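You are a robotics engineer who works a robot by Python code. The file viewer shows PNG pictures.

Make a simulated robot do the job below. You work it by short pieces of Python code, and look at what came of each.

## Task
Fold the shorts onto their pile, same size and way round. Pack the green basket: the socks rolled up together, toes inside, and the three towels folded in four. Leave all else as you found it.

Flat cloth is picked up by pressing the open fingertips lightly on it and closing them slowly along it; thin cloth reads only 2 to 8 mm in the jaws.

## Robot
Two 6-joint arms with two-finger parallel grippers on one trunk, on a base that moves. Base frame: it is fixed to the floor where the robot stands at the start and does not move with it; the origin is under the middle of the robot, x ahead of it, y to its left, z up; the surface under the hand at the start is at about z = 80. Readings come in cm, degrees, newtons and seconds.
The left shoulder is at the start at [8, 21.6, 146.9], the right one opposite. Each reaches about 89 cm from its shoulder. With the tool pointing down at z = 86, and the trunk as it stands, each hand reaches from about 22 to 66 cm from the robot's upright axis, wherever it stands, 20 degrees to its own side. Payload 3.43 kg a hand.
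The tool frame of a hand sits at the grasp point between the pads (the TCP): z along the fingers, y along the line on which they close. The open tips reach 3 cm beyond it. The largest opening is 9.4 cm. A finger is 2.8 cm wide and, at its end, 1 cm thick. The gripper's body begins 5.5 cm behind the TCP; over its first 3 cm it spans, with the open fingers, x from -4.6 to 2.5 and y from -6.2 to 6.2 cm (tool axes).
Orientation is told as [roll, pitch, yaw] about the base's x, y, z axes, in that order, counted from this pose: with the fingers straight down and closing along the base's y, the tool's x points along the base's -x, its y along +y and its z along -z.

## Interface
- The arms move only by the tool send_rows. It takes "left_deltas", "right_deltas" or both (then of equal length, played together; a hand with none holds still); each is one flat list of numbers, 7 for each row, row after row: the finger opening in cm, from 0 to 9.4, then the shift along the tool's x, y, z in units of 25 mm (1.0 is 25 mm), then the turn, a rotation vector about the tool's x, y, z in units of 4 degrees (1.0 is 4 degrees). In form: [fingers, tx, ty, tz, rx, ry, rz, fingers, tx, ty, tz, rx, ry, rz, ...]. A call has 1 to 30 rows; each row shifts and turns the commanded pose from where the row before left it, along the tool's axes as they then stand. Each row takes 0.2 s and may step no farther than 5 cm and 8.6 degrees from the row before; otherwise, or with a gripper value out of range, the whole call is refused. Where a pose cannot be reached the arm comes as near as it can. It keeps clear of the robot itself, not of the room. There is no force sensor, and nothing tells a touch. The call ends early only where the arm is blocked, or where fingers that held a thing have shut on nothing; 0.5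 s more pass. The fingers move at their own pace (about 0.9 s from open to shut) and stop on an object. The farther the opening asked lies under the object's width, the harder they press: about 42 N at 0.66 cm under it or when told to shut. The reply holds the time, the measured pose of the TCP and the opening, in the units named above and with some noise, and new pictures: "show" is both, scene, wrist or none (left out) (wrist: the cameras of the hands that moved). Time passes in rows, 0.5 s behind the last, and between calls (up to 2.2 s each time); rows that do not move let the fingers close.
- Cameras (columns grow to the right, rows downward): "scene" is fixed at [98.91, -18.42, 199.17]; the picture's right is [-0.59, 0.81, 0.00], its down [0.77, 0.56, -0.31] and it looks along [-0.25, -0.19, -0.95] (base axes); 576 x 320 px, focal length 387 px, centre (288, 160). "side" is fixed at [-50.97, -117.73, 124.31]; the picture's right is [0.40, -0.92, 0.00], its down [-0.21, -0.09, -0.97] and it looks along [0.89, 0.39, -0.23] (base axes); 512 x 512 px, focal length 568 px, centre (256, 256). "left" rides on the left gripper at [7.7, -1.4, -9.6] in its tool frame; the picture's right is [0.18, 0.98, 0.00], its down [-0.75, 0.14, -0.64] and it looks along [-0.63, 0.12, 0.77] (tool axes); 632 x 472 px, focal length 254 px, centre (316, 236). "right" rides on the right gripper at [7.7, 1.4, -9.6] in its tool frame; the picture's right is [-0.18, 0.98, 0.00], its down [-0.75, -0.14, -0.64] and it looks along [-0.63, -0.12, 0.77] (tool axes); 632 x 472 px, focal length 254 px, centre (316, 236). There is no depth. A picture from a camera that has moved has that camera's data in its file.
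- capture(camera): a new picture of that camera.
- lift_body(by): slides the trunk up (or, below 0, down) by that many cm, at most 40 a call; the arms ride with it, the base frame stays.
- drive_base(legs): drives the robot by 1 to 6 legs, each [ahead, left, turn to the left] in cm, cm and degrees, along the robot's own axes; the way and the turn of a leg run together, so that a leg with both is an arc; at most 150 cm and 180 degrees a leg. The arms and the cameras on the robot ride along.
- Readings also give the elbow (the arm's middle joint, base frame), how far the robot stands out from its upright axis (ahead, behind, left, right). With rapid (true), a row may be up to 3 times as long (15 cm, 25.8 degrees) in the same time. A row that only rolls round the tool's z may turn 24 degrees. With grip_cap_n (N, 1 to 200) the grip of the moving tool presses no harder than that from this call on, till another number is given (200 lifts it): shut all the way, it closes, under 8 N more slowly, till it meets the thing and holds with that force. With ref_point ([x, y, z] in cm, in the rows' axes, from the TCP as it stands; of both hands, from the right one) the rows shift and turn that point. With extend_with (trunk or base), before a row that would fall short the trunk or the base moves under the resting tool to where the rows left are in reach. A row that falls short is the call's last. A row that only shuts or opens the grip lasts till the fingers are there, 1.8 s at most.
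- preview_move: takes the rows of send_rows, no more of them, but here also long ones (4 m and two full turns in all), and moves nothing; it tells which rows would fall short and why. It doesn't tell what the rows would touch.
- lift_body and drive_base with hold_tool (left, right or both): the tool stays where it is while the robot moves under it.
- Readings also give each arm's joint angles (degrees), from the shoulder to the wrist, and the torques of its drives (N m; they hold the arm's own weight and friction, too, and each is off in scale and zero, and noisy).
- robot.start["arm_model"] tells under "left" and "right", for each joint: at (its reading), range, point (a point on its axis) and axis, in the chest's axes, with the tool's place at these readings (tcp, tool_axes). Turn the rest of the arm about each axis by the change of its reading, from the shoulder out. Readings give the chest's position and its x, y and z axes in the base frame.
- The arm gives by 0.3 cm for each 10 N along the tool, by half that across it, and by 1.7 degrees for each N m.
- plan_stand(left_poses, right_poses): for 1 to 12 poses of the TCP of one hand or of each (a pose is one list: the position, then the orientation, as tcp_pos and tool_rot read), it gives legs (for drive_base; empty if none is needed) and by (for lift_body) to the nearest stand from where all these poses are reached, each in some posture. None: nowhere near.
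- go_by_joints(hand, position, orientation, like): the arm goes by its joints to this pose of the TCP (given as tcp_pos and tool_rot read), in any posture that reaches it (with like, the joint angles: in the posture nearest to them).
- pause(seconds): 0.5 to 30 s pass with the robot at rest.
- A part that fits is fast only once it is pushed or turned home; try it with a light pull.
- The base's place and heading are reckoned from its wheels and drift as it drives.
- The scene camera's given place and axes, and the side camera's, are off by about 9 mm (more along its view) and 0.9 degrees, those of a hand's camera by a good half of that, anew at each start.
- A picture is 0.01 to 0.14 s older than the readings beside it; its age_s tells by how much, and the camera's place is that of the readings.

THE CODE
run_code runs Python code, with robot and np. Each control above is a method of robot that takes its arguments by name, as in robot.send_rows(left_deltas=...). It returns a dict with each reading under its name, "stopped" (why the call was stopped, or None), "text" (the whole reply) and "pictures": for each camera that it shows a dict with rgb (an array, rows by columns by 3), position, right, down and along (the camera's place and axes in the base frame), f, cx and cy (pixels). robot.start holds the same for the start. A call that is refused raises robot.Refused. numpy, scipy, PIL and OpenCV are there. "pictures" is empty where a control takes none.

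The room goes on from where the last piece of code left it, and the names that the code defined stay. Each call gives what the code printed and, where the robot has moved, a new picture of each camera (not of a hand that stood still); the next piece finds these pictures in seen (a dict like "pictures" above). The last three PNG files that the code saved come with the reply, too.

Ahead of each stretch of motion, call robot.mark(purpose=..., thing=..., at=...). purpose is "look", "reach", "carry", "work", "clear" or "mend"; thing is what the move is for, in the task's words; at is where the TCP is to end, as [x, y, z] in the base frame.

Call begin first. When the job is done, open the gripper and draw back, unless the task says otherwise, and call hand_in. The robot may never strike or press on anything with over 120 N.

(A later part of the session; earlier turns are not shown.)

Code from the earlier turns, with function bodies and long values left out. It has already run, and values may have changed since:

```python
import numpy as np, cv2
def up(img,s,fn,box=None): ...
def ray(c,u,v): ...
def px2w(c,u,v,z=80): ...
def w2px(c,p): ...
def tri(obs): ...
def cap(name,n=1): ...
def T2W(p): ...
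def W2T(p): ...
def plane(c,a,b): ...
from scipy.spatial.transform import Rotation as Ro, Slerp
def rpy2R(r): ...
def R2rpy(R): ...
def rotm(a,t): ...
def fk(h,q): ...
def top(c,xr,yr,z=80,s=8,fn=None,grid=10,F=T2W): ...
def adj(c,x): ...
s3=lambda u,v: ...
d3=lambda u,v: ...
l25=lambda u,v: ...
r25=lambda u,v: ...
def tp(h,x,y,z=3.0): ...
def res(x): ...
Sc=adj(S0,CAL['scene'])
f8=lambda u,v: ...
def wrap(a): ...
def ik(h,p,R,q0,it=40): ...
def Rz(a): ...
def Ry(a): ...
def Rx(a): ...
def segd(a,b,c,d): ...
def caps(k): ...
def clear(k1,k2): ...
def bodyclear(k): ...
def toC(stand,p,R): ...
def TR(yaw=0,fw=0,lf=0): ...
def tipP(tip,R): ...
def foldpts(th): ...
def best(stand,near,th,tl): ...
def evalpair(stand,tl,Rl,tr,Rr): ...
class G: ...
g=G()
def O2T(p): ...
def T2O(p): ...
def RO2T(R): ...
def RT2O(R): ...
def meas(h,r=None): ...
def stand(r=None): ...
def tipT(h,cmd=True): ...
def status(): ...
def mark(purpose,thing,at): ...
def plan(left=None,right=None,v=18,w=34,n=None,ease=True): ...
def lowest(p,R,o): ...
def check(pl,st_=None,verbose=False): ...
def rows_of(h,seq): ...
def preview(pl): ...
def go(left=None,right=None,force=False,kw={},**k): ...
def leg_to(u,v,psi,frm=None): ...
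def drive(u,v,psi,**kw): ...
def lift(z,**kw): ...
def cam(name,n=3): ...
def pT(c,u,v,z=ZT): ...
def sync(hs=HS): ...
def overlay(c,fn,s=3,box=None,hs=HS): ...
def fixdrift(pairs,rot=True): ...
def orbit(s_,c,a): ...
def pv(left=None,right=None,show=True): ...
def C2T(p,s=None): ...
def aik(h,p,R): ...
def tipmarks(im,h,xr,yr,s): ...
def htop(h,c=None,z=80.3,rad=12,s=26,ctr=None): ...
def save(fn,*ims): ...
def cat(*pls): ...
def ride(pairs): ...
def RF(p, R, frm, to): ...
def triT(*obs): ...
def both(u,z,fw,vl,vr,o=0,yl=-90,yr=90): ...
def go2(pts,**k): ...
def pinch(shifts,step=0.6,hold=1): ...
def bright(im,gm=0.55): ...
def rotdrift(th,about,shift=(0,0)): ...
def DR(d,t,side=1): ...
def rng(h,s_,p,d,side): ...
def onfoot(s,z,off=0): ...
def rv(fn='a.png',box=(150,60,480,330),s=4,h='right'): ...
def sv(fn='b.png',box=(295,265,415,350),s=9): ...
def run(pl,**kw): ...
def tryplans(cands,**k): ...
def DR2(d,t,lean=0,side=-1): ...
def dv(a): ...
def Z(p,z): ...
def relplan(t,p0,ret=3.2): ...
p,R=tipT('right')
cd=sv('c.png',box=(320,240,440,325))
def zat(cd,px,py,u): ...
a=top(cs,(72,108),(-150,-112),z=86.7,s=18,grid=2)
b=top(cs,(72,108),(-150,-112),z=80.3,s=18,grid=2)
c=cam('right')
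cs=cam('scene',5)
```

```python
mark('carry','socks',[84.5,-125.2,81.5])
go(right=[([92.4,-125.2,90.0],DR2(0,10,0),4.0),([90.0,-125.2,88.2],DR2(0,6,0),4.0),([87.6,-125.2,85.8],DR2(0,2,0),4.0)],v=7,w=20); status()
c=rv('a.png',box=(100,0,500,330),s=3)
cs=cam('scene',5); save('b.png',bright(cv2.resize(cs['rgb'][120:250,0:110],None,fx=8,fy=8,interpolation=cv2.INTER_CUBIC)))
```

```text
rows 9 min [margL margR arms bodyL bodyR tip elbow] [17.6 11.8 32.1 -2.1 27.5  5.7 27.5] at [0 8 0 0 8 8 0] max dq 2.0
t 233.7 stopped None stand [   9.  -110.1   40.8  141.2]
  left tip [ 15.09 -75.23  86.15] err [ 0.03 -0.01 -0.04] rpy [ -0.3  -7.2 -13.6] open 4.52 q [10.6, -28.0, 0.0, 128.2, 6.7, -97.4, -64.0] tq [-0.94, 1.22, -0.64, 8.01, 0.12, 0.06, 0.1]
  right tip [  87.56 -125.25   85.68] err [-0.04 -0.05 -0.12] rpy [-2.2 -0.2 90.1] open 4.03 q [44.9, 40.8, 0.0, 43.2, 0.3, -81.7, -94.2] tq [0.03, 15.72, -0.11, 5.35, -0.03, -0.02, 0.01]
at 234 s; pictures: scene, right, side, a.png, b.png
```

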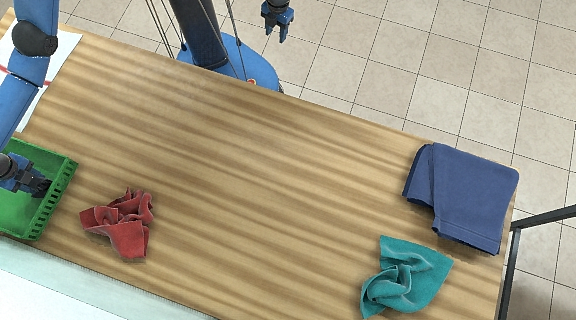

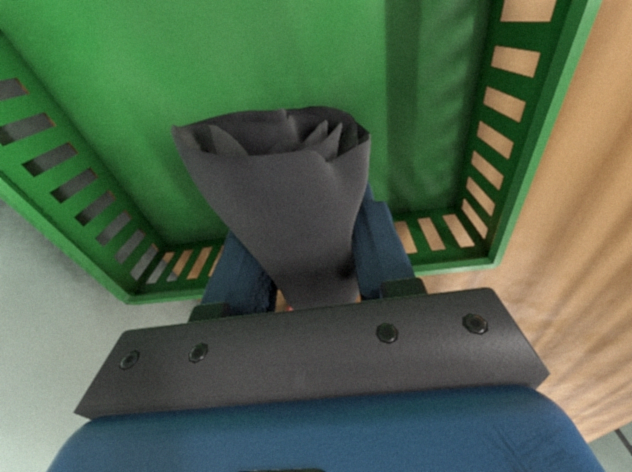

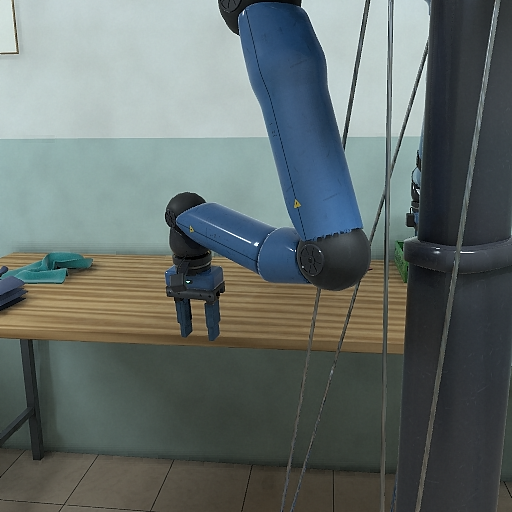

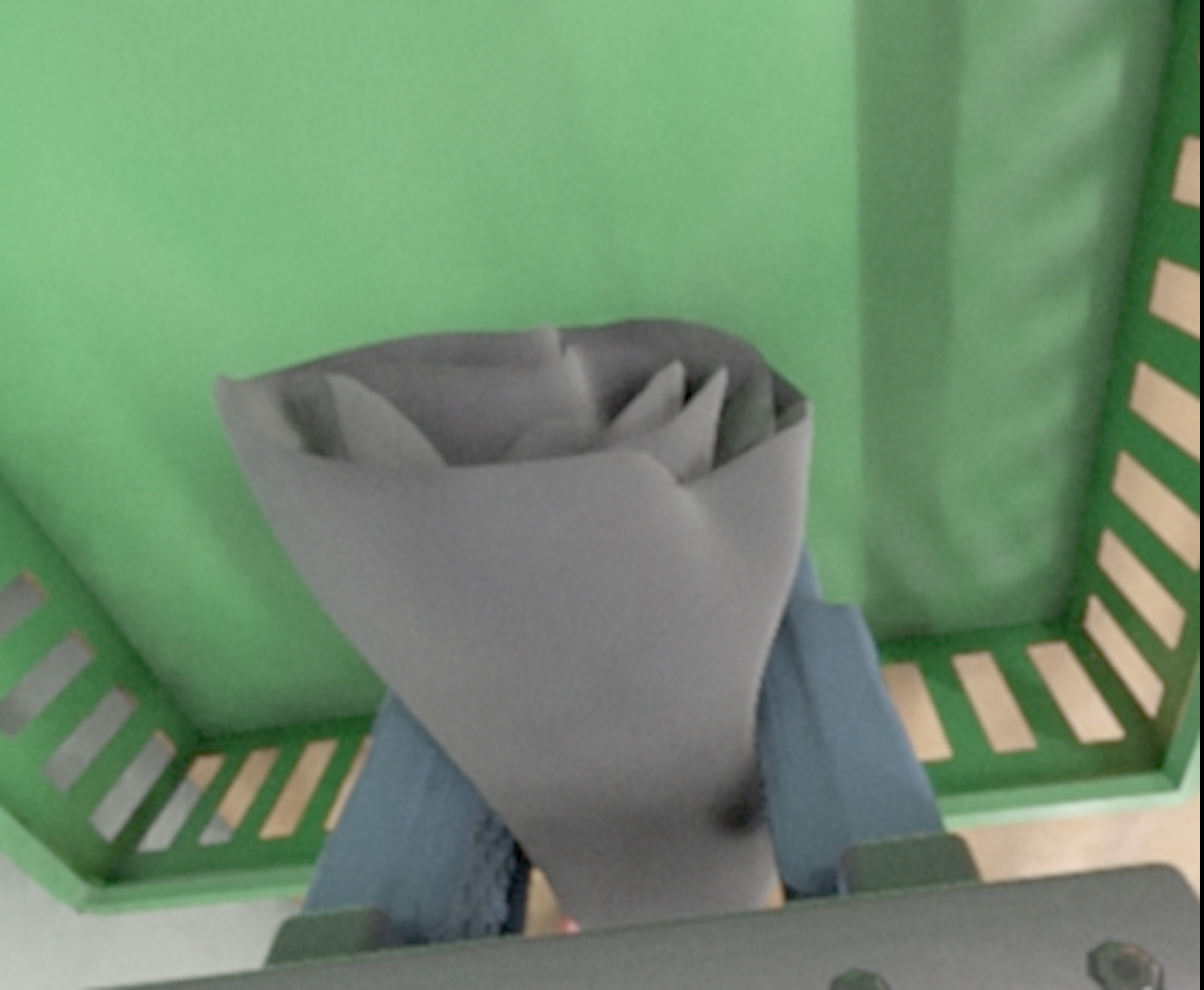

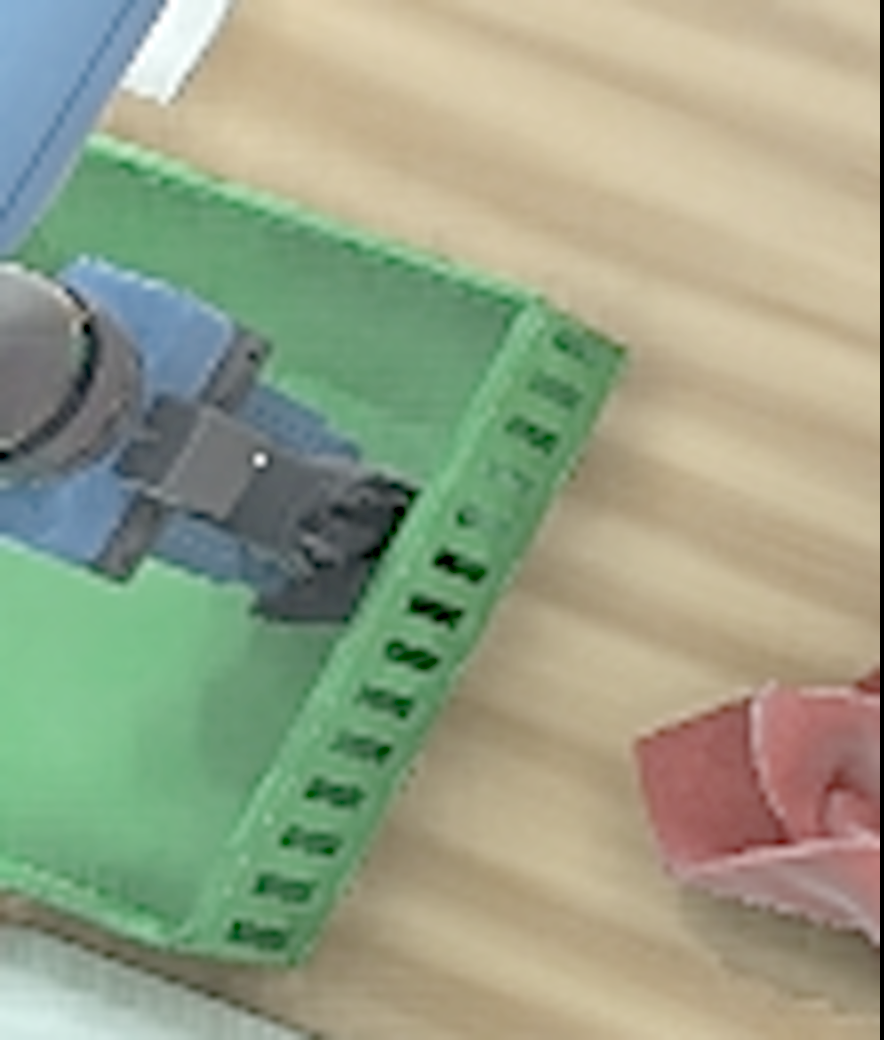

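```python
mark('carry','socks',[86.8,-125.2,81.6])
go(right=[([86.7,-125.2,83.4],DR2(0,1,0),4.0),([86.7,-125.2,81.7],DR2(0,1,0),4.0)],v=6,w=20)
mark('clear','socks',[86,-125.2,93])
go(right=[([87.6,-125.2,81.9],DR2(0,2,0),6.0),([88.6,-125.2,82.8],DR2(0,4,0),8.2),([88.6,-125.2,87.5],DR2(0,5,0),8.8),([86,-125.2,93],DR2(0,6,0),8.8)],v=7,w=20); status()
c=rv('a.png',box=(100,0,500,330),s=3)
cs=cam('scene',5); save('b.png',bright(cv2.resize(cs['rgb'][120:250,0:110],None,fx=8,fy=8,interpolation=cv2.INTER_CUBIC)))
```

```text
rows 6 min [margL margR arms bodyL bodyR tip elbow] [17.6  3.5 32.1 -2.1 27.4  1.6 27.5] at [0 5 0 0 1 5 0] max dq 4.0
rows 12 min [margL margR arms bodyL bodyR tip elbow] [17.6  1.7 32.1 -2.1 23.9  1.7 27.5] at [ 0  1  0  0 11  0  0] max dq 7.0
t 238.3 stopped None stand [   9.  -110.1   40.8  141.2]
  left tip [ 15.1  -75.22  86.15] err [ 0.04 -0.   -0.04] rpy [ -0.3  -7.2 -13.6] open 4.52 q [10.6, -28.0, 0.0, 128.2, 6.7, -97.4, -64.0] tq [-1.1, 1.28, -0.86, 8.01, 0.24, 0.04, 0.17]
  right tip [  85.98 -125.32   92.86] err [-0.02 -0.12 -0.14] rpy [-6.3 -0.1 90.1] open 8.83 q [45.2, 32.6, 0.0, 70.5, 0.6, -96.7, -94.3] tq [0.51, 14.27, -0.18, 5.32, 0.02, 0.1, -0.06]
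at 238 s; pictures: scene, right, side, a.png, b.png
```

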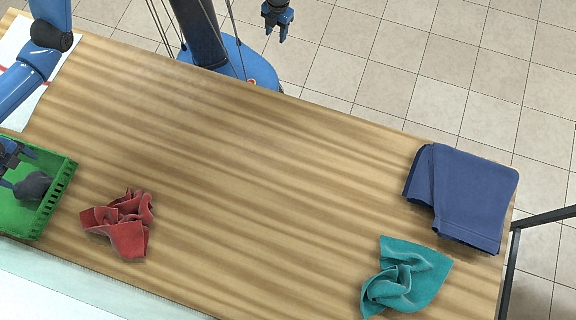

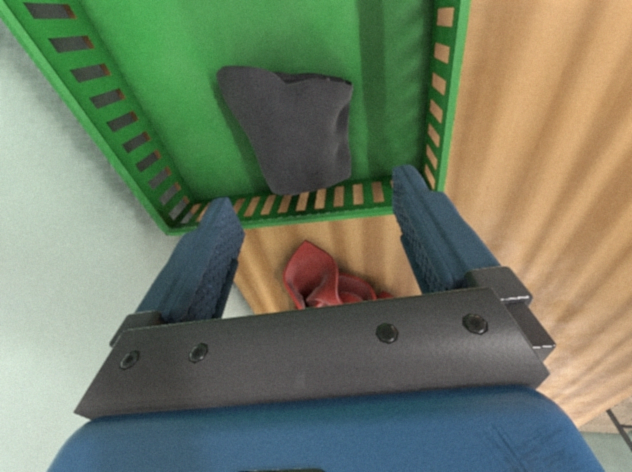

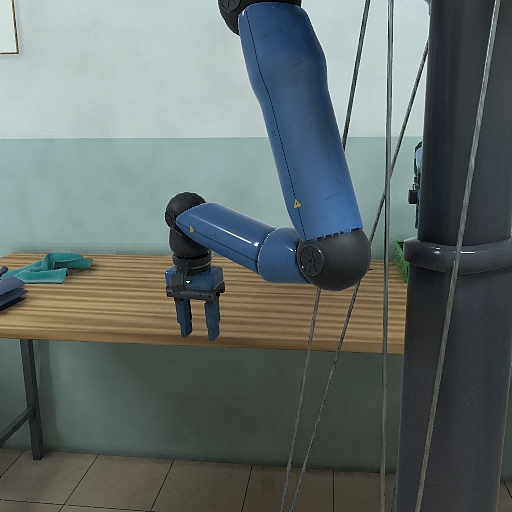

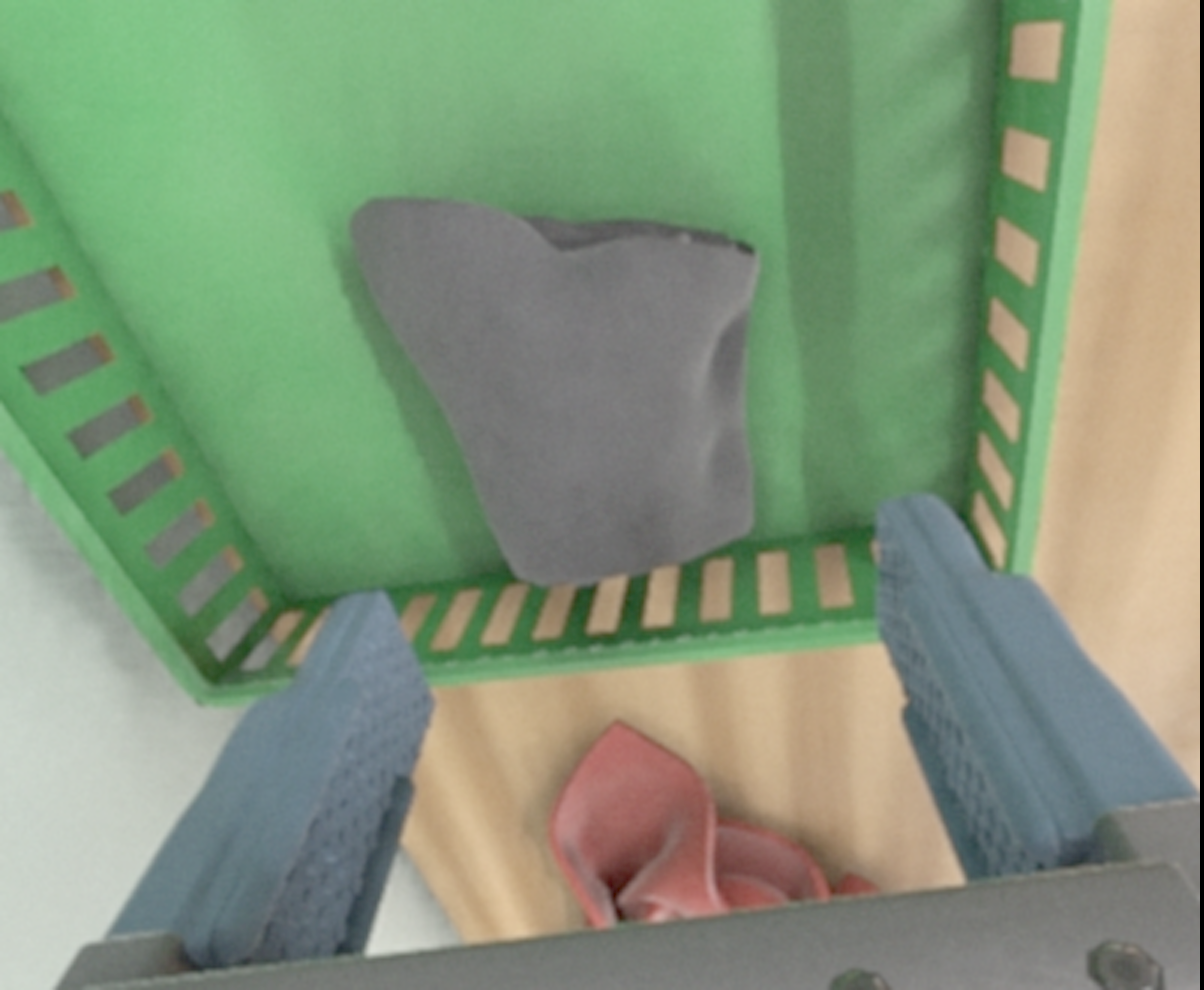

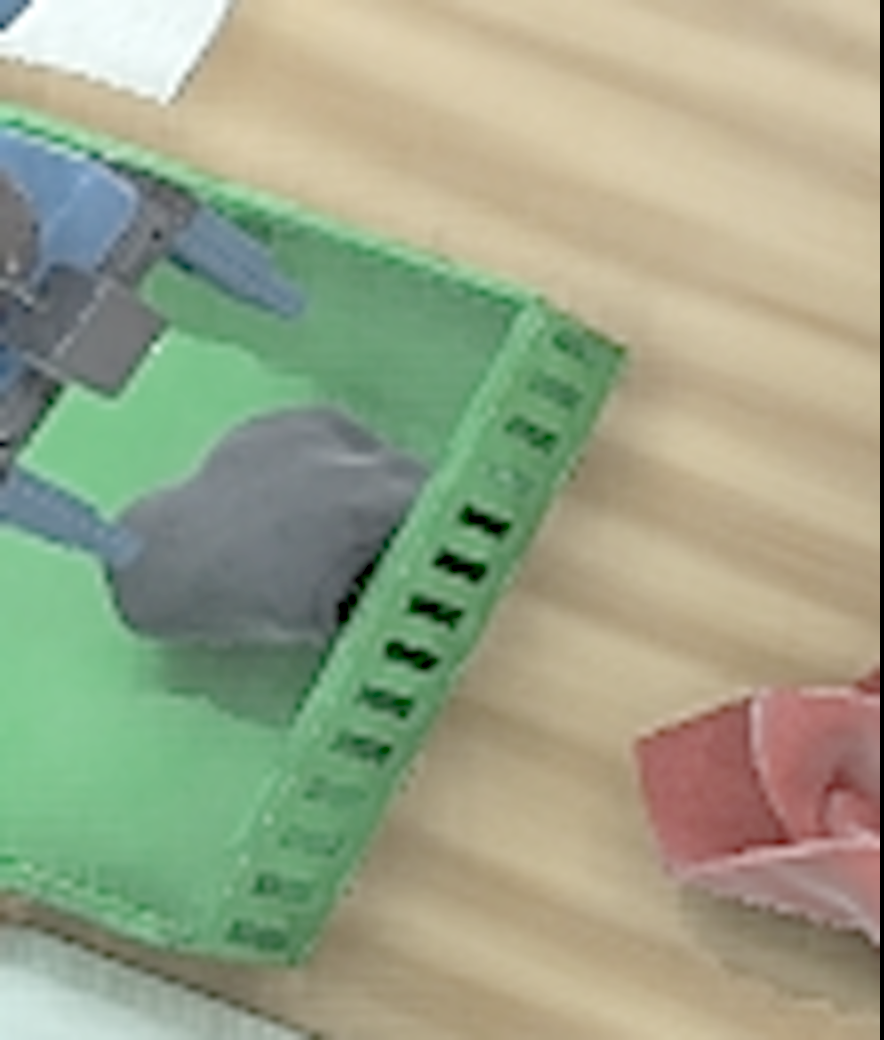

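```python
print(g.r['text'][:1500])
print([ (j['range']) for j in robot.start['arm_model']['left']['joints']] if 'joints' in robot.start['arm_model']['left'] else robot.start['arm_model']['left'].keys())
cbask=c
top(Sc,(28,80),(-176,-130),z=80.3,s=16,fn='a.png',grid=5)
```

```text
t: 238.3
left_tcp_pos: [34.6, -69.39, 89.13]
left_tool_rot: [-0.3, -7.2, 1.7]
left_opening: 4.52
left_joint angles: [10.6, -28.0, 0.0, 128.2, 6.7, -97.4, -64.0]
left_joint torques: [-1.1, 1.28, -0.86, 8.01, 0.24, 0.04, 0.17]
left_elbow: [19.4, -98.7, 107.5]
right_tcp_pos: [116.24, -99.12, 95.84]
right_tool_rot: [-6.3, -0.1, 105.4]
right_opening: 8.83
right_joint angles: [45.2, 32.6, 0.0, 70.5, 0.6, -96.7, -94.3]
right_joint torques: [0.51, 14.27, -0.18, 5.32, 0.02, 0.1, -0.06]
right_elbow: [82.8, -105.8, 112.7]
right joints allow a turn about the tool's z of: [260.0, -70.0]
trunk travel left (down, up): [-74.3, 9.7]
robot x, y, heading: [37.78, -104.49, 56.2]
stands out: [54.0, 41.0, 34.0, 68.0]
chest position: [38.29, -104.67, 141.22]
chest axes: [[0.5578, 0.83, -0.0002], [-0.83, 0.5578, 0.0002], [0.0003, 0.0001, 1.0]]
dict_keys(['at', 'range', 'point', 'axis', 'slides', 'tcp', 'tool_axes'])
at 238 s; pictures: a.png
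```

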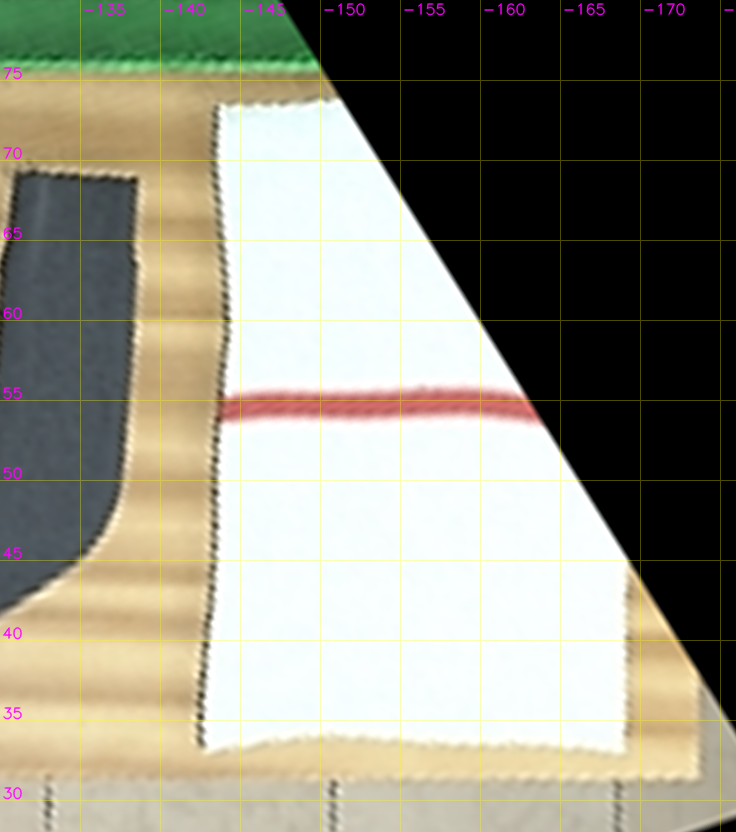

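```python
print(robot.start['arm_model']['left']['range'],robot.start['arm_model']['right']['range'])
def ev1(st,h,p,R):
    q,m,k=aik(h,*toC(st,tipP(np.array(p,float),R),R)); return m,bodyclear(k),q,k
def seqA(dirn,yl,fl):  # lay along v; dirn=+1 towards +v
    S=[]
    def pr(v,z,t): return (([66.5,v,z],TR(yl,fl,-dirn*t)),([40.5,v,z],TR(0,0,-dirn*t)))
    S.append(pr(-156,80,0))
    if dirn>0: S+= [pr(-162,96,0),pr(-152,88,15),pr(-145,81.5,35),pr(-142,86,30)]
    else: S+=[pr(-142,96,0),pr(-152,88,15),pr(-159,81.5,35),pr(-162,86,30)]
    return S
res=[]
for dirn in (1,-1):
  for yl in (0,-180):
    S=seqA(dirn,yl,0)
    for u in (10,13):
      for v in (-118,-124,-130,-135):
        for ps in (-20,-30,-40,-50,-60):
          for z in (132,140,148):
            st=(u,v,ps,z); m=[]
            for (a,b) in S:
                e=evalpair(st,np.array(a[0]),a[1],np.array(b[0]),b[1]); m.append(e[:4])
            m=np.array(m).min(0); res.append((min(m[0],m[1],m[2]*2,(m[3]+2)*3),dirn,yl,st,m.round(1)))
res.sort(key=lambda r:-r[0])
for d in (1,-1):
    for r in [r for r in res if r[1]==d][:6]: print(r)
```

```text
[[-107.0, 107.0], [-66.0, 124.0], [0.0, 0.0], [2.0, 147.0], [-164.0, 164.0], [-115.0, 115.0], [-172.0, 172.0]] [[-107.0, 107.0], [-66.0, 124.0], [0.0, 0.0], [2.0, 147.0], [-164.0, 164.0], [-115.0, 115.0], [-172.0, 172.0]]
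(np.float64(-3.4365099553069953), 1, 0, (10, -118, -50, 140), array([ 1.3, -3.4,  3.1,  2. ]))
(np.float64(-3.4365099553069953), 1, -180, (10, -118, -50, 140), array([ 1.3, -3.4,  3.1,  2. ]))
(np.float64(-3.941298542602965), 1, 0, (13, -118, -50, 140), array([ 8.8, -3.9,  4.1,  2.1]))
(np.float64(-3.941298542602965), 1, -180, (13, -118, -50, 140), array([ 8.8, -3.9,  4.1,  2.1]))
(np.float64(-6.863237188354262), 1, 0, (10, -124, -40, 140), array([ 4.7, -6.9,  1.4,  1.8]))
(np.float64(-6.863237188354262), 1, -180, (10, -124, -40, 140), array([ 4.7, -6.9,  1.4,  1.8]))
(np.float64(-10.16978771518012), -1, 0, (10, -130, -60, 140), array([ -9.2, -10.2,  -2. ,   0.8]))
(np.float64(-10.16978771518012), -1, -180, (10, -130, -60, 140), array([ -9.2, -10.2,  -2. ,   0.8]))
(np.float64(-10.197359592330898), -1, 0, (10, -135, -50, 140), array([ -8.9, -10.2,  -2.9,   0.7]))
(np.float64(-10.197359592330898), -1, -180, (10, -135, -50, 140), array([ -8.9, -10.2,  -2.9,   0.7]))
(np.float64(-10.67372227144429), -1, 0, (13, -130, -60, 140), array([-10.2, -10.7,  -1. ,   0.6]))
(np.float64(-10.67372227144429), -1, -180, (13, -130, -60, 140), array([-10.2, -10.7,  -1. ,   0.6]))
at 238 s; pictures: none, as the robot has not moved
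```

```python
def pairpose(cu,cv,z,a,t,half=13.5,sl=1,sr=-1):
    """ridge along direction a (deg, from right hand to left hand); travel direction a+90; fingers lean t against the travel"""
    e=np.array([np.cos(np.radians(a)),np.sin(np.radians(a)),0]); c=np.array([cu,cv,z])
    return (c+half*e,DR(a-90,t,sl)),(c-half*e,DR(a-90,t,sr))
def strip_ok(cu,cv,a):
    e=np.array([np.cos(np.radians(a)),np.sin(np.radians(a))]); n=np.array([-e[1],e[0]]); P=np.array([np.array([cu,cv])+s*20.3*e+k*n for s in(-1,1) for k in (7,-10.5)])
    return min(P[:,0].min()-32,75.5-P[:,0].max(),P[:,1].min()+173)
import itertools,time
t0=time.time(); res=[]
for st in itertools.product((13,),(-128,-135),(-30,-40,-50),(134,142)):
    a,b=pairpose(53.5,-156,80,0,0); m0=np.array(evalpair(st,*a,*b)[:4])
    a,b=pairpose(53.5,-156,95,0,0); m1=np.array(evalpair(st,*a,*b)[:4])
    mb=min(ev1(st,'left',[86,-166,102],TR(0,22,-8))[0],ev1(st,'left',[86,-146,83],TR(0,8,-30))[0])
    best=None
    for ang in (30,45,60,75):
        n=np.array([-np.sin(np.radians(ang)),np.cos(np.radians(ang))])
        for cu in (50,53,56,59):
            for cv in (-140,-144,-148,-152):
                if strip_ok(cu,cv,ang)<0: continue
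                m=[]
                for k,z,t in ((-12,95,10),(6.5,81.5,35),(9,86,30)):
                    a,b=pairpose(cu+k*n[0],cv+k*n[1],z,ang,t); m.append(evalpair(st,*a,*b)[:4])
                m=np.array(m).min(0); sc=min(m[0],m[1],m[2]*2,(m[3]+2)*3)
                if best is None or sc>best[0]: best=(round(sc,1),ang,cu,cv,m.round(1))
    print(st,m0.round(1),m1.round(1),'basket',round(mb,1),best)
print(time.time()-t0)
```

```text
(13, -128, -30, 134) [22.9  7.7 10.7  4.2] [ -0.3 -21.    9.4   6.3] basket -1.7 (np.float64(0.2), 60, 56, -148, array([ 0.2,  1.3, 17. ,  1.3]))
(13, -128, -30, 142) [ 2.  22.1 12.1  4.1] [11.8 -5.3 10.7  4.7] basket -10.0 (np.float64(11.5), 60, 56, -148, array([12.8, 13.7, 17. ,  1.8]))
(13, -128, -40, 134) [18.6  8.1 10.5  4.7] [ -5.4 -19.2   8.7   6.5] basket 17.9 (np.float64(-3.1), 60, 56, -148, array([-3.1,  5.6, 17. , -1.3]))
(13, -128, -40, 142) [18.2 22.4 11.1  4.7] [ 6.8 -4.5 10.3  5.2] basket 9.1 (np.float64(9.0), 75, 59, -148, array([ 9. , 21.7, 17. ,  1.7]))
(13, -128, -50, 134) [14.7  9.2 10.1  4.8] [ -9.5 -16.9   8.1   6.3] basket 21.1 (np.float64(-6.4), 75, 59, -148, array([-6.4, 15.3, 17. , -1.6]))
(13, -128, -50, 142) [29.6 19.7 10.4  4.7] [ 3.  -3.   9.1  5.2] basket 24.4 (np.float64(6.3), 75, 56, -148, array([ 6.3, 16.9, 17. ,  1. ]))
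(13, -135, -30, 134) [17.3  7.7  8.9  4.2] [ -6.7 -21.2   6.9   5. ] basket 22.6 (np.float64(-3.0), 60, 56, -148, array([-3. , -0.5, 16.7, -2.5]))
(13, -135, -30, 142) [22.8 22.1  9.6  4.2] [ 5.5 -5.4  8.3  4.2] basket 9.2 (np.float64(8.5), 75, 59, -148, array([ 9.5, 19.9, 17. ,  0.8]))
(13, -135, -40, 134) [13.7  8.   8.7  4.1] [-10.7 -19.5   6.5   4.8] basket 19.7 (np.float64(-6.1), 75, 59, -148, array([-6.1, 13.4, 17. , -3.4]))
(13, -135, -40, 142) [28.4 19.3  8.9  4.1] [ 1.9 -4.7  7.4  4.2] basket 21.2 (np.float64(5.7), 75, 53, -148, array([ 5.7, 17.5, 17. ,  1.8]))
(13, -135, -50, 134) [11.1  8.9  8.1  3.6] [-13.9 -17.4   5.8   4.2] basket 14.3 (np.float64(-10.0), 75, 56, -140, array([-10. ,  -2.5,  -4.1,  -5.1]))
(13, -135, -50, 142) [25.5 10.   8.1  3.6] [-0.8 -3.4  6.3  3.7] basket 25.3 (np.float64(0.9), 75, 53, -148, array([ 5.3, 12.8, 17. , -1.7]))
1.5131585597991943
at 238 s; pictures: none, as the robot has not moved
```

```python
def pre(st,p,R):
    """pose that, riding with the robot from its present stand to st, ends at (p,R)"""
    s0=stand(); M=Rz(s0[2]-st[2]); d=np.array(p,float)-[st[0],st[1],st[3]]
    return M@d+[s0[0],s0[1],s0[3]], M@R
stW=(13,-130,-40,stand()[3])
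(pL,RL),(pR,RR)=pairpose(53.5,-156,91.5,0,0)
RR=TR(0,8,-3); RL=TR(-180,0,0)
print(np.round(evalpair(stW,pL,RL,pR,RR)[:4],1),[np.round(q) for q in evalpair(stW,pL,RL,pR,RR)[4:6]])
RL0=TR(0,0,0); print(np.round(evalpair(stW,pL,RL0,pR,RR)[:4],1),[np.round(q) for q in evalpair(stW,pL,RL0,pR,RR)[4:6]])
a,b=pairpose(57,-148,90,70,10); print([np.round(q) for q in evalpair(stW,*a,*b)[4:6]])
print(np.round(ev1(stW,'left',[55,-148,80.3],DR(-110,0,-1))[2]),np.round(ev1(stW,'left',[55,-148,80.3],DR(-110,0,1))[2]),np.round(ev1(stW,'left',[86,-166,102],TR(0,22,-8))[2]),np.round(ev1(stW,'left',[86,-166,102],TR(180,22,-8))[2]))
l=pre(stW,pL,RL); r=pre(stW,pR,RR); print(l[0],r[0])
```

```text
[ 9.6  8.6 10.9  4.2] [array([  -8.,   26.,    0.,   80.,   -0., -105., -132.]), array([ -34.,   -4.,    0.,  119.,   -2., -106.,   -6.])]
[ 9.6  8.6 10.9  4.2] [array([  -8.,   26.,    0.,   80.,   -0., -105.,   48.]), array([ -34.,   -4.,    0.,  119.,   -2., -106.,   -6.])]
[array([   8.,   -9.,    0.,  120.,   -2., -102.,  -79.]), array([-30.,  14.,   0.,  93.,  -2., -98., -80.])]
[-13.   2.   0.  93.  -0. -94.  33.] [ -13.    2.    0.   93.   -0.  -94. -147.] [ -5.  51.   0.  49. -10. -79.  45.] [  -5.   51.    0.   49.  -10.  -79. -135.]
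[ 43.2867644  -60.96895868  91.5       ] [ 38.97376734 -87.62225221  91.5       ]
at 238 s; pictures: none, as the robot has not moved
```

```python
mark('reach','white towel',[53.5,-156,91.5])
p,R=tipT('right'); pl_,Rl_=tipT('left')
def slerp(A,B,t): return A@Ro.from_rotvec(t*Ro.from_matrix(A.T@B).as_rotvec()).as_matrix()
midR=np.array([64,-109,93.0]); 
go(left=[([27,-67,90.5],slerp(Rl_,l[1],0.5),4.5),(l[0],l[1],4.5)],right=[(midR,Ro.from_rotvec(np.radians([0,-5,0])).as_matrix()@slerp(R,r[1],0.5),6.5),(r[0],r[1],4.5)],v=22,w=38)
drive(13,-130,-40)
cl=cam('left'); cr=cam('right')
save('a.png',cl['rgb'],cr['rgb'])
a=top(cl,(26,84),(-178,-134),z=80.3,s=14,grid=5); b=top(cr,(26,84),(-178,-134),z=80.3,s=14,grid=5); save('b.png',a,b)
```

```text
rows 16 min [margL margR arms bodyL bodyR tip elbow] [ 2.6  7.9 10.9 -1.8  3.3  6.3 24.8] at [ 7 11 15  0 10  0  5] max dq 9.0
t 246.1 stopped None stand [  13.5 -130.1  -40.9  141.2]
  left tip [  67.03 -157.02   91.43] err [0. 0. 0.] rpy [  0.   -0.3 179.2] open 4.52 q [-7.7, 25.6, 0.0, 79.8, 0.2, -105.5, -132.2] tq [-0.63, 17.46, -1.15, 7.47, 0.22, -0.04, 0.13]
  right tip [  39.96 -156.57   91.47] err [0. 0. 0.] rpy [-3.3 -8.1 -0.5] open 4.43 q [-34.4, -4.2, 0.0, 118.9, -2.5, -106.3, -6.6] tq [0.12, 5.71, -0.17, 5.38, -0.09, 0.14, -0.01]
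at 246 s; pictures: scene, right, left, side, a.png, b.png
```

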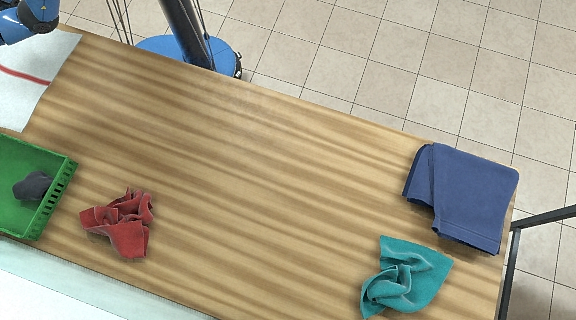

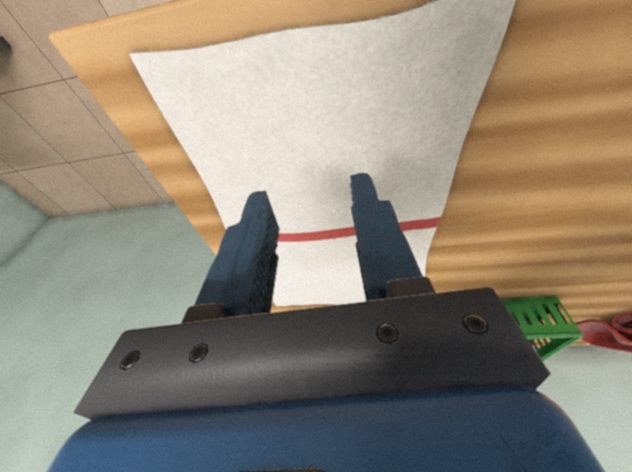

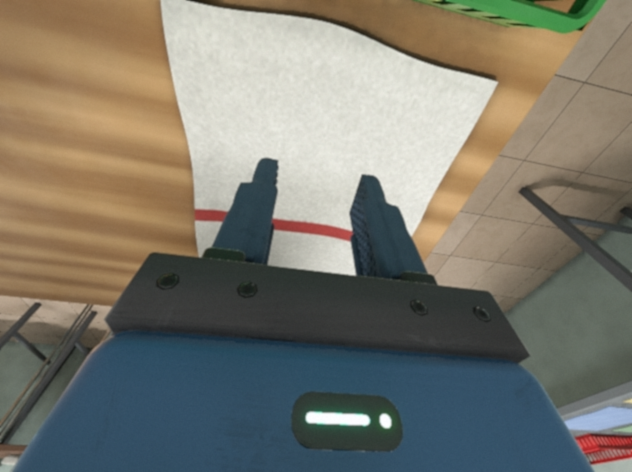

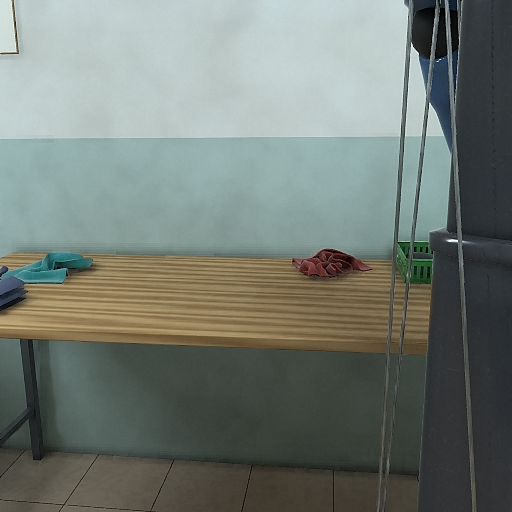

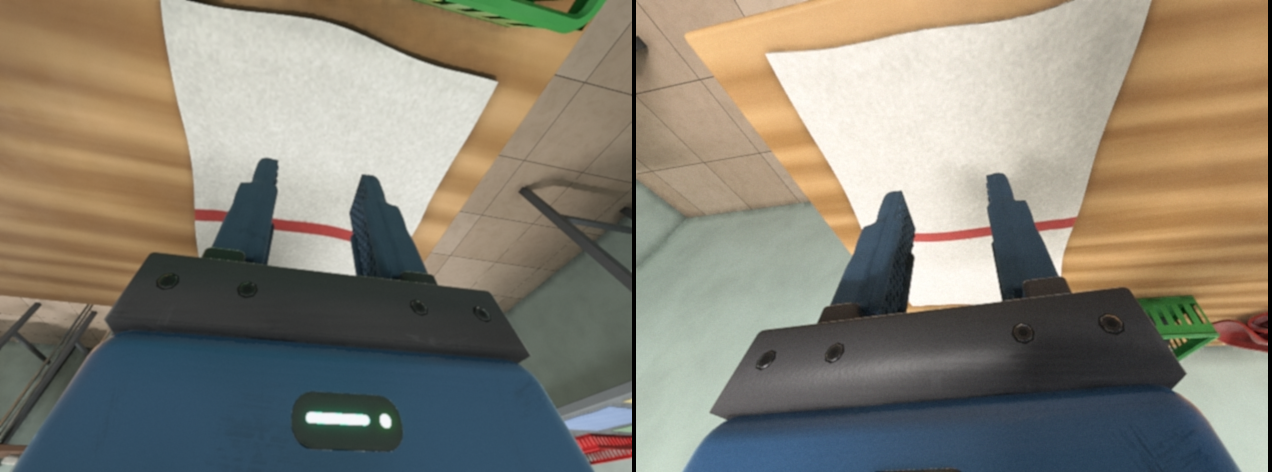

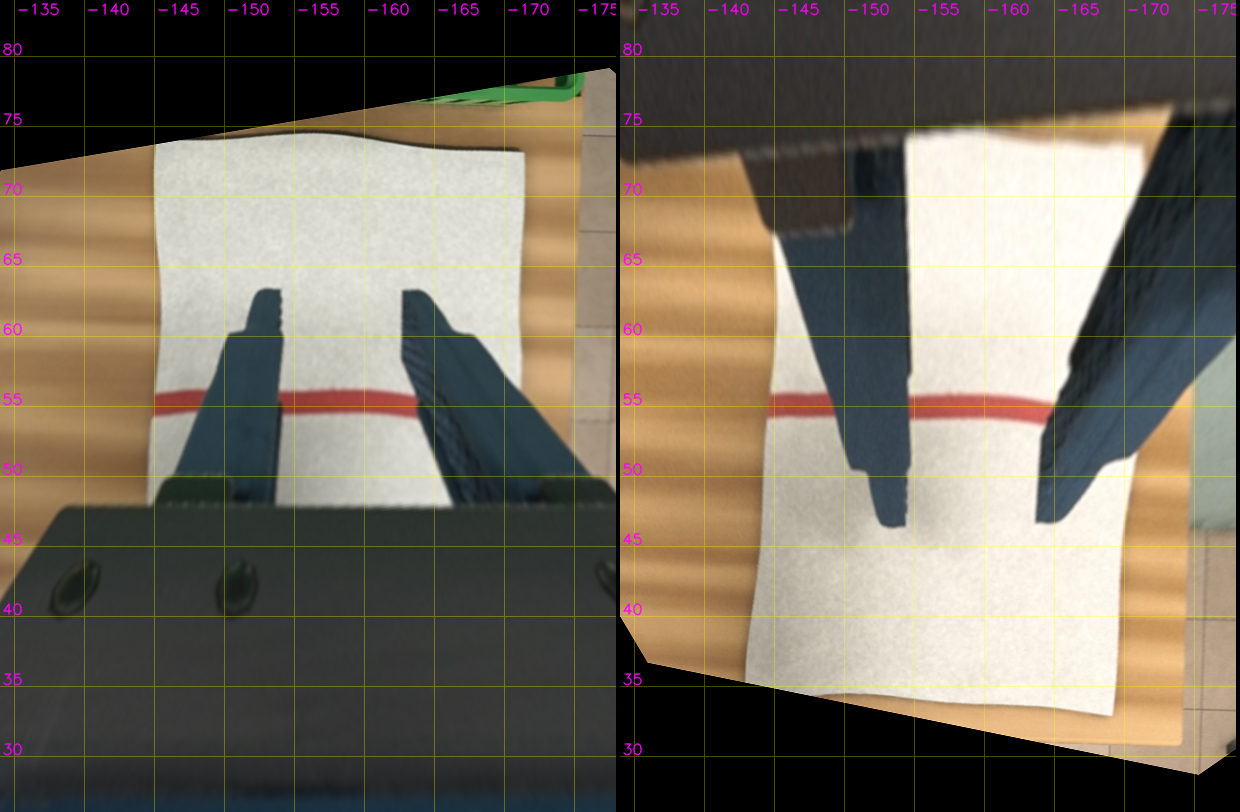

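```python
fixdrift([([33,-169.1],[33,-169.0]),([55,-144.6],[54.4,-143.6]),([30.9,-174.1],[31.4,-173.6]),([73.8,-145.0],[73.3,-143.6])]); sync()
cl=cam('left'); cr=cam('right'); status()
def edges_white(c,us,vr=(-176,-138),z=80.3):
    s=20; im=top(c,(30,78),vr,z=z,s=s,grid=0).astype(float)
    m=(im[...,2]/(im[...,0]+1)>0.8)&(im.sum(2)>330)
    for u in us:
        r=int((78-u)*s); idx=np.where(m[r-2:r+3].mean(0)>0.5)[0]
        idx=idx[(vr[1]-idx/s>-172.5)]
        print(u,round(vr[1]-idx[0]/s,2),round(vr[1]-idx[-1]/s,2),'mid',round(vr[1]-(idx[0]+idx[-1])/2/s,2),'w',round((idx[-1]-idx[0])/s,2))
edges_white(cl,(72,70,67,64,61)); edges_white(cr,(36,38,40,43,46,49))
a=top(cl,(26,84),(-178,-134),z=80.3,s=14,grid=5); b=top(cr,(26,84),(-178,-134),z=80.3,s=14,grid=5); save('b.png',a,b)
print('basket corner',pT(cl,575,31,86.7),pT(cl,600,8,86.7), pT(cr,556,295,80))
```

```text
drift [-4.37  0.46  2.81] shift [-0.15  0.75] 1.4 resid [[0.12, 0.28], [0.12, -0.09], [-0.26, -0.17], [0.02, -0.03]]
t 246.1 stopped None stand [  12.7 -130.2  -39.5  141.2]
  left tip [  66.84 -155.81   91.43] err [0. 0. 0.] rpy [   0.    -0.3 -179.4] open 4.52 q [-7.7, 25.6, 0.0, 79.8, 0.2, -105.5, -132.2] tq [-0.63, 17.46, -1.15, 7.47, 0.22, -0.04, 0.13]
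  right tip [  39.78 -156.02   91.47] err [0. 0. 0.] rpy [-3.3 -8.1  0.9] open 4.43 q [-34.4, -4.2, 0.0, 118.9, -2.5, -106.3, -6.6] tq [0.12, 5.71, -0.17, 5.38, -0.09, 0.14, -0.01]
72 -143.65 -170.1 mid -156.88 w 26.45
70 -143.7 -170.15 mid -156.93 w 26.45
67 -143.9 -170.0 mid -156.95 w 26.1
64 -144.25 -169.95 mid -157.1 w 25.7
61 -144.4 -170.0 mid -157.2 w 25.6
36 -142.55 -168.95 mid -155.75 w 26.4
38 -142.7 -169.0 mid -155.85 w 26.3
40 -142.9 -169.0 mid -155.95 w 26.1
43 -143.3 -169.0 mid -156.15 w 25.7
46 -143.45 -169.15 mid -156.3 w 25.7
49 -143.5 -169.55 mid -156.52 w 26.05
basket corner [  76.47831735 -168.5101548    86.7       ] [  77.52137893 -169.00634551   86.7       ] [  76.25566001 -121.02284984   80.        ]
at 246 s; pictures: b.png
```

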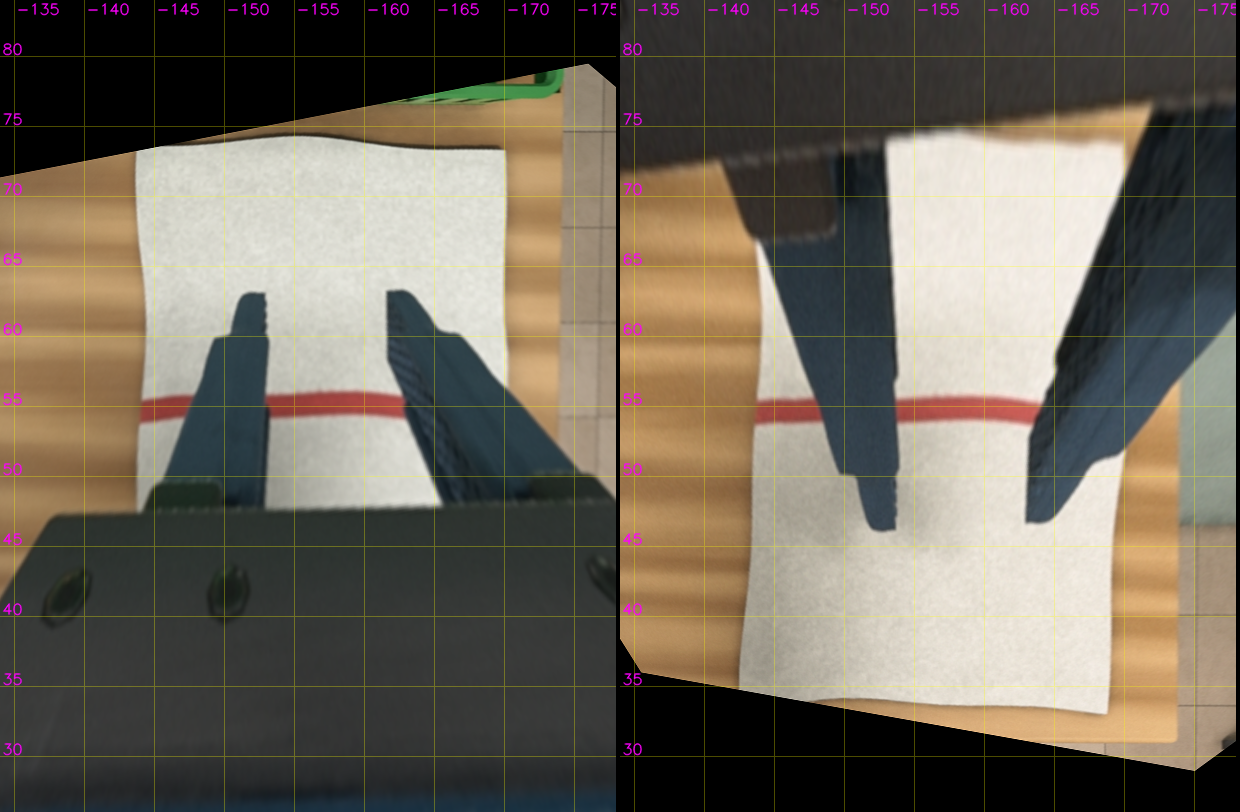

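```python
RL=DR(-92,0,1); RR=DR(-92,0,-1)
a=np.array([67.2,-156.95,80.0]); b=np.array([39.5,-155.92,80.0])
mark('reach','white towel',a)
go(left=[(a+[0,0,2.5],RL,4.5),(a,RL,4.5)],right=[(b+[0,0,2.5],RR,4.5),(b,RR,4.5)],v=10); status()
```

```text
rows 8 min [margL margR arms bodyL bodyR tip elbow] [10.9  8.8 10.  15.1  4.2  0.  24.8] at [0 0 4 0 0 7 0] max dq 4.0
t 248.0 stopped None stand [  12.4 -130.2  -39.5  141.3]
  left tip [  67.16 -157.01   80.41] err [-0.04 -0.06  0.41] rpy [  0.    0.3 178.1] open 4.52 q [-8.3, 28.6, 0.0, 54.6, -0.2, -83.1, -134.1] tq [-1.64, 15.75, -0.83, 5.27, 0.23, -0.11, 0.09]
  right tip [  39.46 -155.95   80.36] err [-0.04 -0.03  0.36] rpy [-0.1 -0.3 -1.9] open 4.42 q [-32.9, -1.6, 0.0, 96.2, 0.0, -94.4, -4.6] tq [-0.14, 3.82, -0.28, 2.72, 0.33, 0.22, -0.05]
at 248 s; pictures: scene, right, left, side
```

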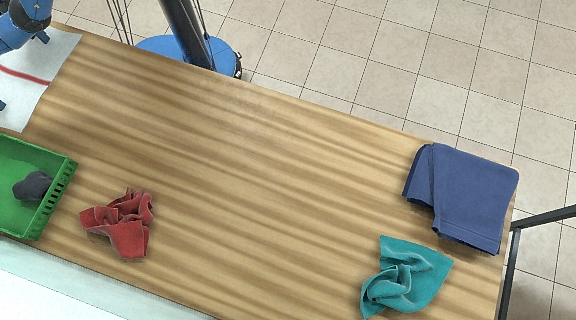

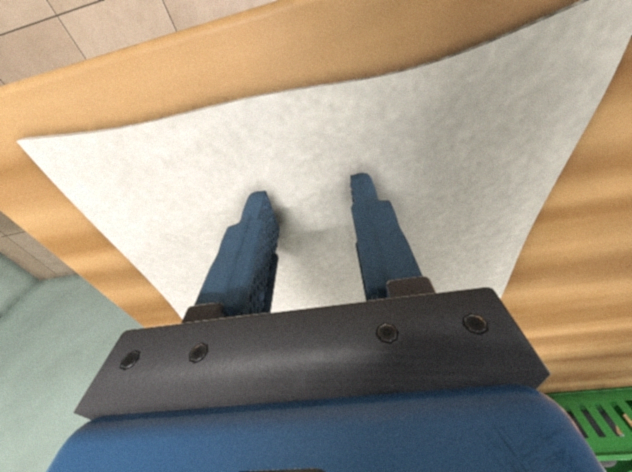

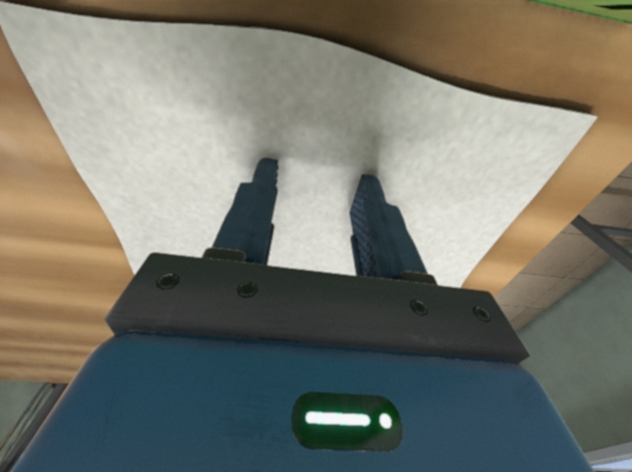

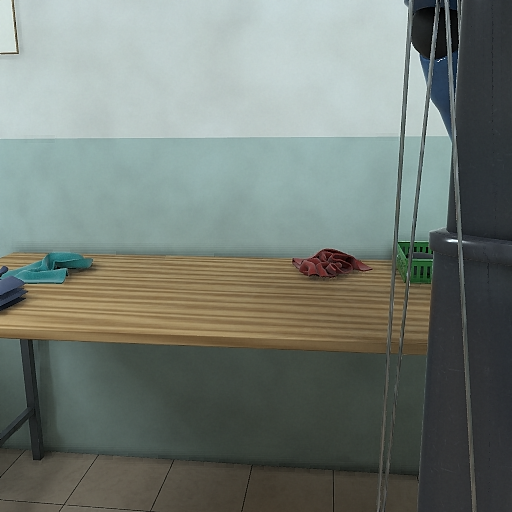

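```python
mark('work','white towel',a)
run(pinch({'left':[-0.3,0.5,0.1],'right':[-0.3,0.5,0.1]},step=0.65)); status()
```

```text
t 255.9 stopped None stand [  12.6 -130.3  -39.5  141.2]
  left tip [  66.95 -156.68   80.4 ] err [ 0.05 -0.23  0.31] rpy [  0.3   0.4 178.1] open 0.4 q [-8.3, 27.1, 0.0, 57.3, -0.1, -83.9, -134.2] tq [-1.08, 14.33, -0.79, 4.73, 0.12, -0.34, 0.11]
  right tip [  39.32 -155.55   80.37] err [ 0.12 -0.13  0.28] rpy [ 0.1 -0.6 -1.9] open 0.56 q [-33.5, -2.3, 0.0, 97.1, 0.2, -94.3, -4.0] tq [-0.4, 2.75, -0.19, 2.91, 0.29, -0.88, 0.01]
at 256 s; pictures: scene, right, left, side
```

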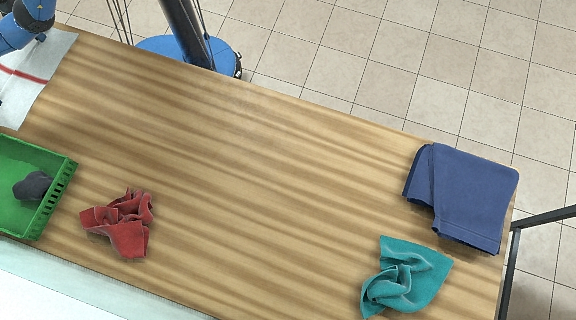

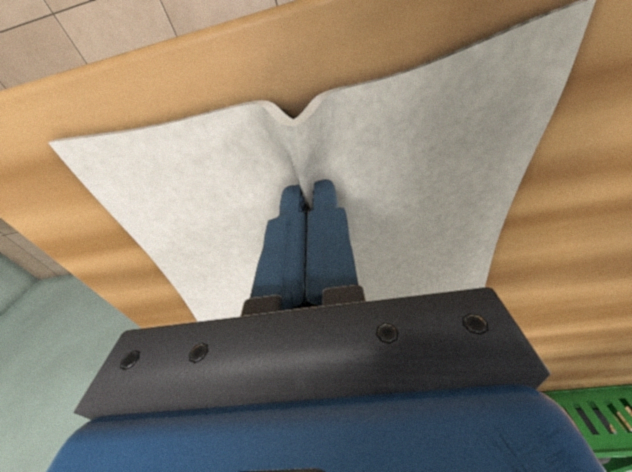

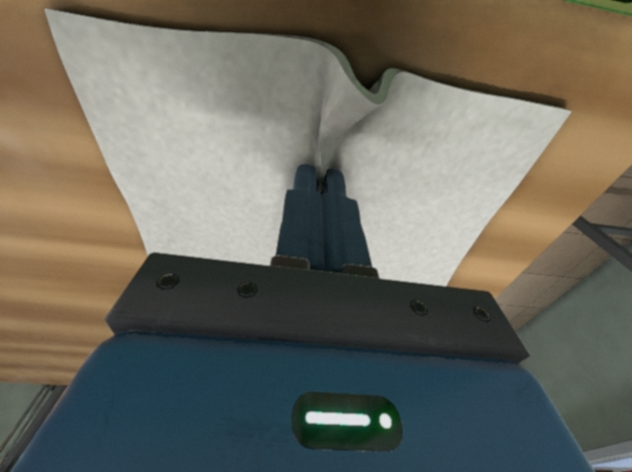

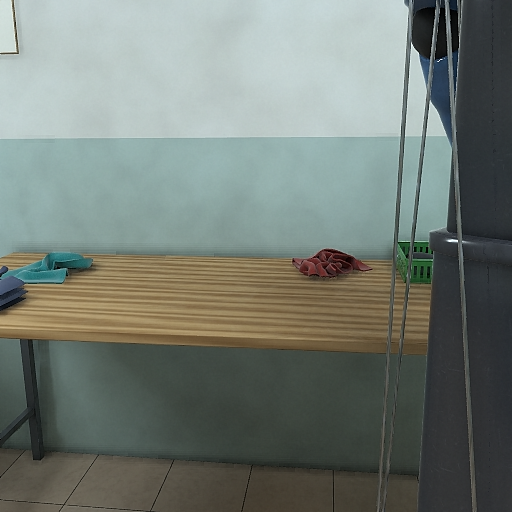

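```python
tl,tr=tipT('left')[0],tipT('right')[0]; half=np.linalg.norm((tl-tr)[:2])/2; cc=(tl+tr)/2; print(half,cc)
angW=68; nW=np.array([-np.sin(np.radians(angW)),np.cos(np.radians(angW))]); cW=np.array([54.0,-149.0])
def PP(cu,cv,z,a,t,half=half,fw=0):
    (p,R),(q,S)=pairpose(cu,cv,z,a,t,half)
    return (p,R,0),(q,S,0)
def K(k,z,t,o=0): 
    a,b=PP(*(cW+k*nW),z,angW,t); return (a[0],a[1],o),(b[0],b[1],o)
up_=[PP(cc[0]+0.5,cc[1],84,-2,0),PP(cc[0]+2.5,cc[1]+0.5,89.5,3,0),PP(58.5,-155,92.8,20,4),PP(62.5,-154.2,93.3,45,6),K(-12,93,6)]
down_=[K(-8,91,8),K(-4,89,12),K(0,86.5,20),K(3.5,84,30),K(6,81.7,40)]
pl=plan(left=[p[0] for p in up_+down_],right=[p[1] for p in up_+down_]); check(pl)
pl=plan(left=[p[0] for p in up_],right=[p[1] for p in up_],v=14,w=30); m=check(pl)
if min(m[:2])>0.5:
    run(pl); status()
    cl=cam('left'); cr=cam('right'); save('a.png',cl['rgb'],cr['rgb'])
    cs=cam('scene',5); save('b.png',cv2.resize(cs['rgb'][0:200,0:140],None,fx=5,fy=5,interpolation=cv2.INTER_CUBIC))
```

```text
13.85957160232597 [  53.05  -155.935   80.09 ]
rows 23 min [margL margR arms bodyL bodyR tip elbow] [ 6.4  1.6  9.8  0.4  4.2  1.1 24.8] at [13  5  1 19 19 22 16] max dq 13.0
rows 17 min [margL margR arms bodyL bodyR tip elbow] [ 6.3  1.7  9.7 11.4  4.3  1.1 24.9] at [16  6  2 16  0  0  0] max dq 8.0
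t 259.7 stopped None stand [  12.6 -130.3  -39.5  141.2]
  left tip [  70.23 -140.7    92.99] err [-0.08 -0.05 -0.01] rpy [ 6.200e+00 -1.000e-01 -1.122e+02] open 0.39 q [8.9, 11.3, 0.0, 103.5, -0.9, -108.6, -81.9] tq [-0.35, 14.06, -1.05, 7.48, -0.04, 0.06, 0.24]
  right tip [  59.88 -166.41   93.04] err [-0.05 -0.07  0.04] rpy [-6.  -0.3 67.8] open 0.49 q [-25.1, 32.2, 0.0, 71.4, -0.6, -97.6, -82.3] tq [0.12, 13.49, -0.23, 6.01, -0.11, 0.23, 0.01]
at 262 s; pictures: scene, right, left, side, a.png, b.png
```

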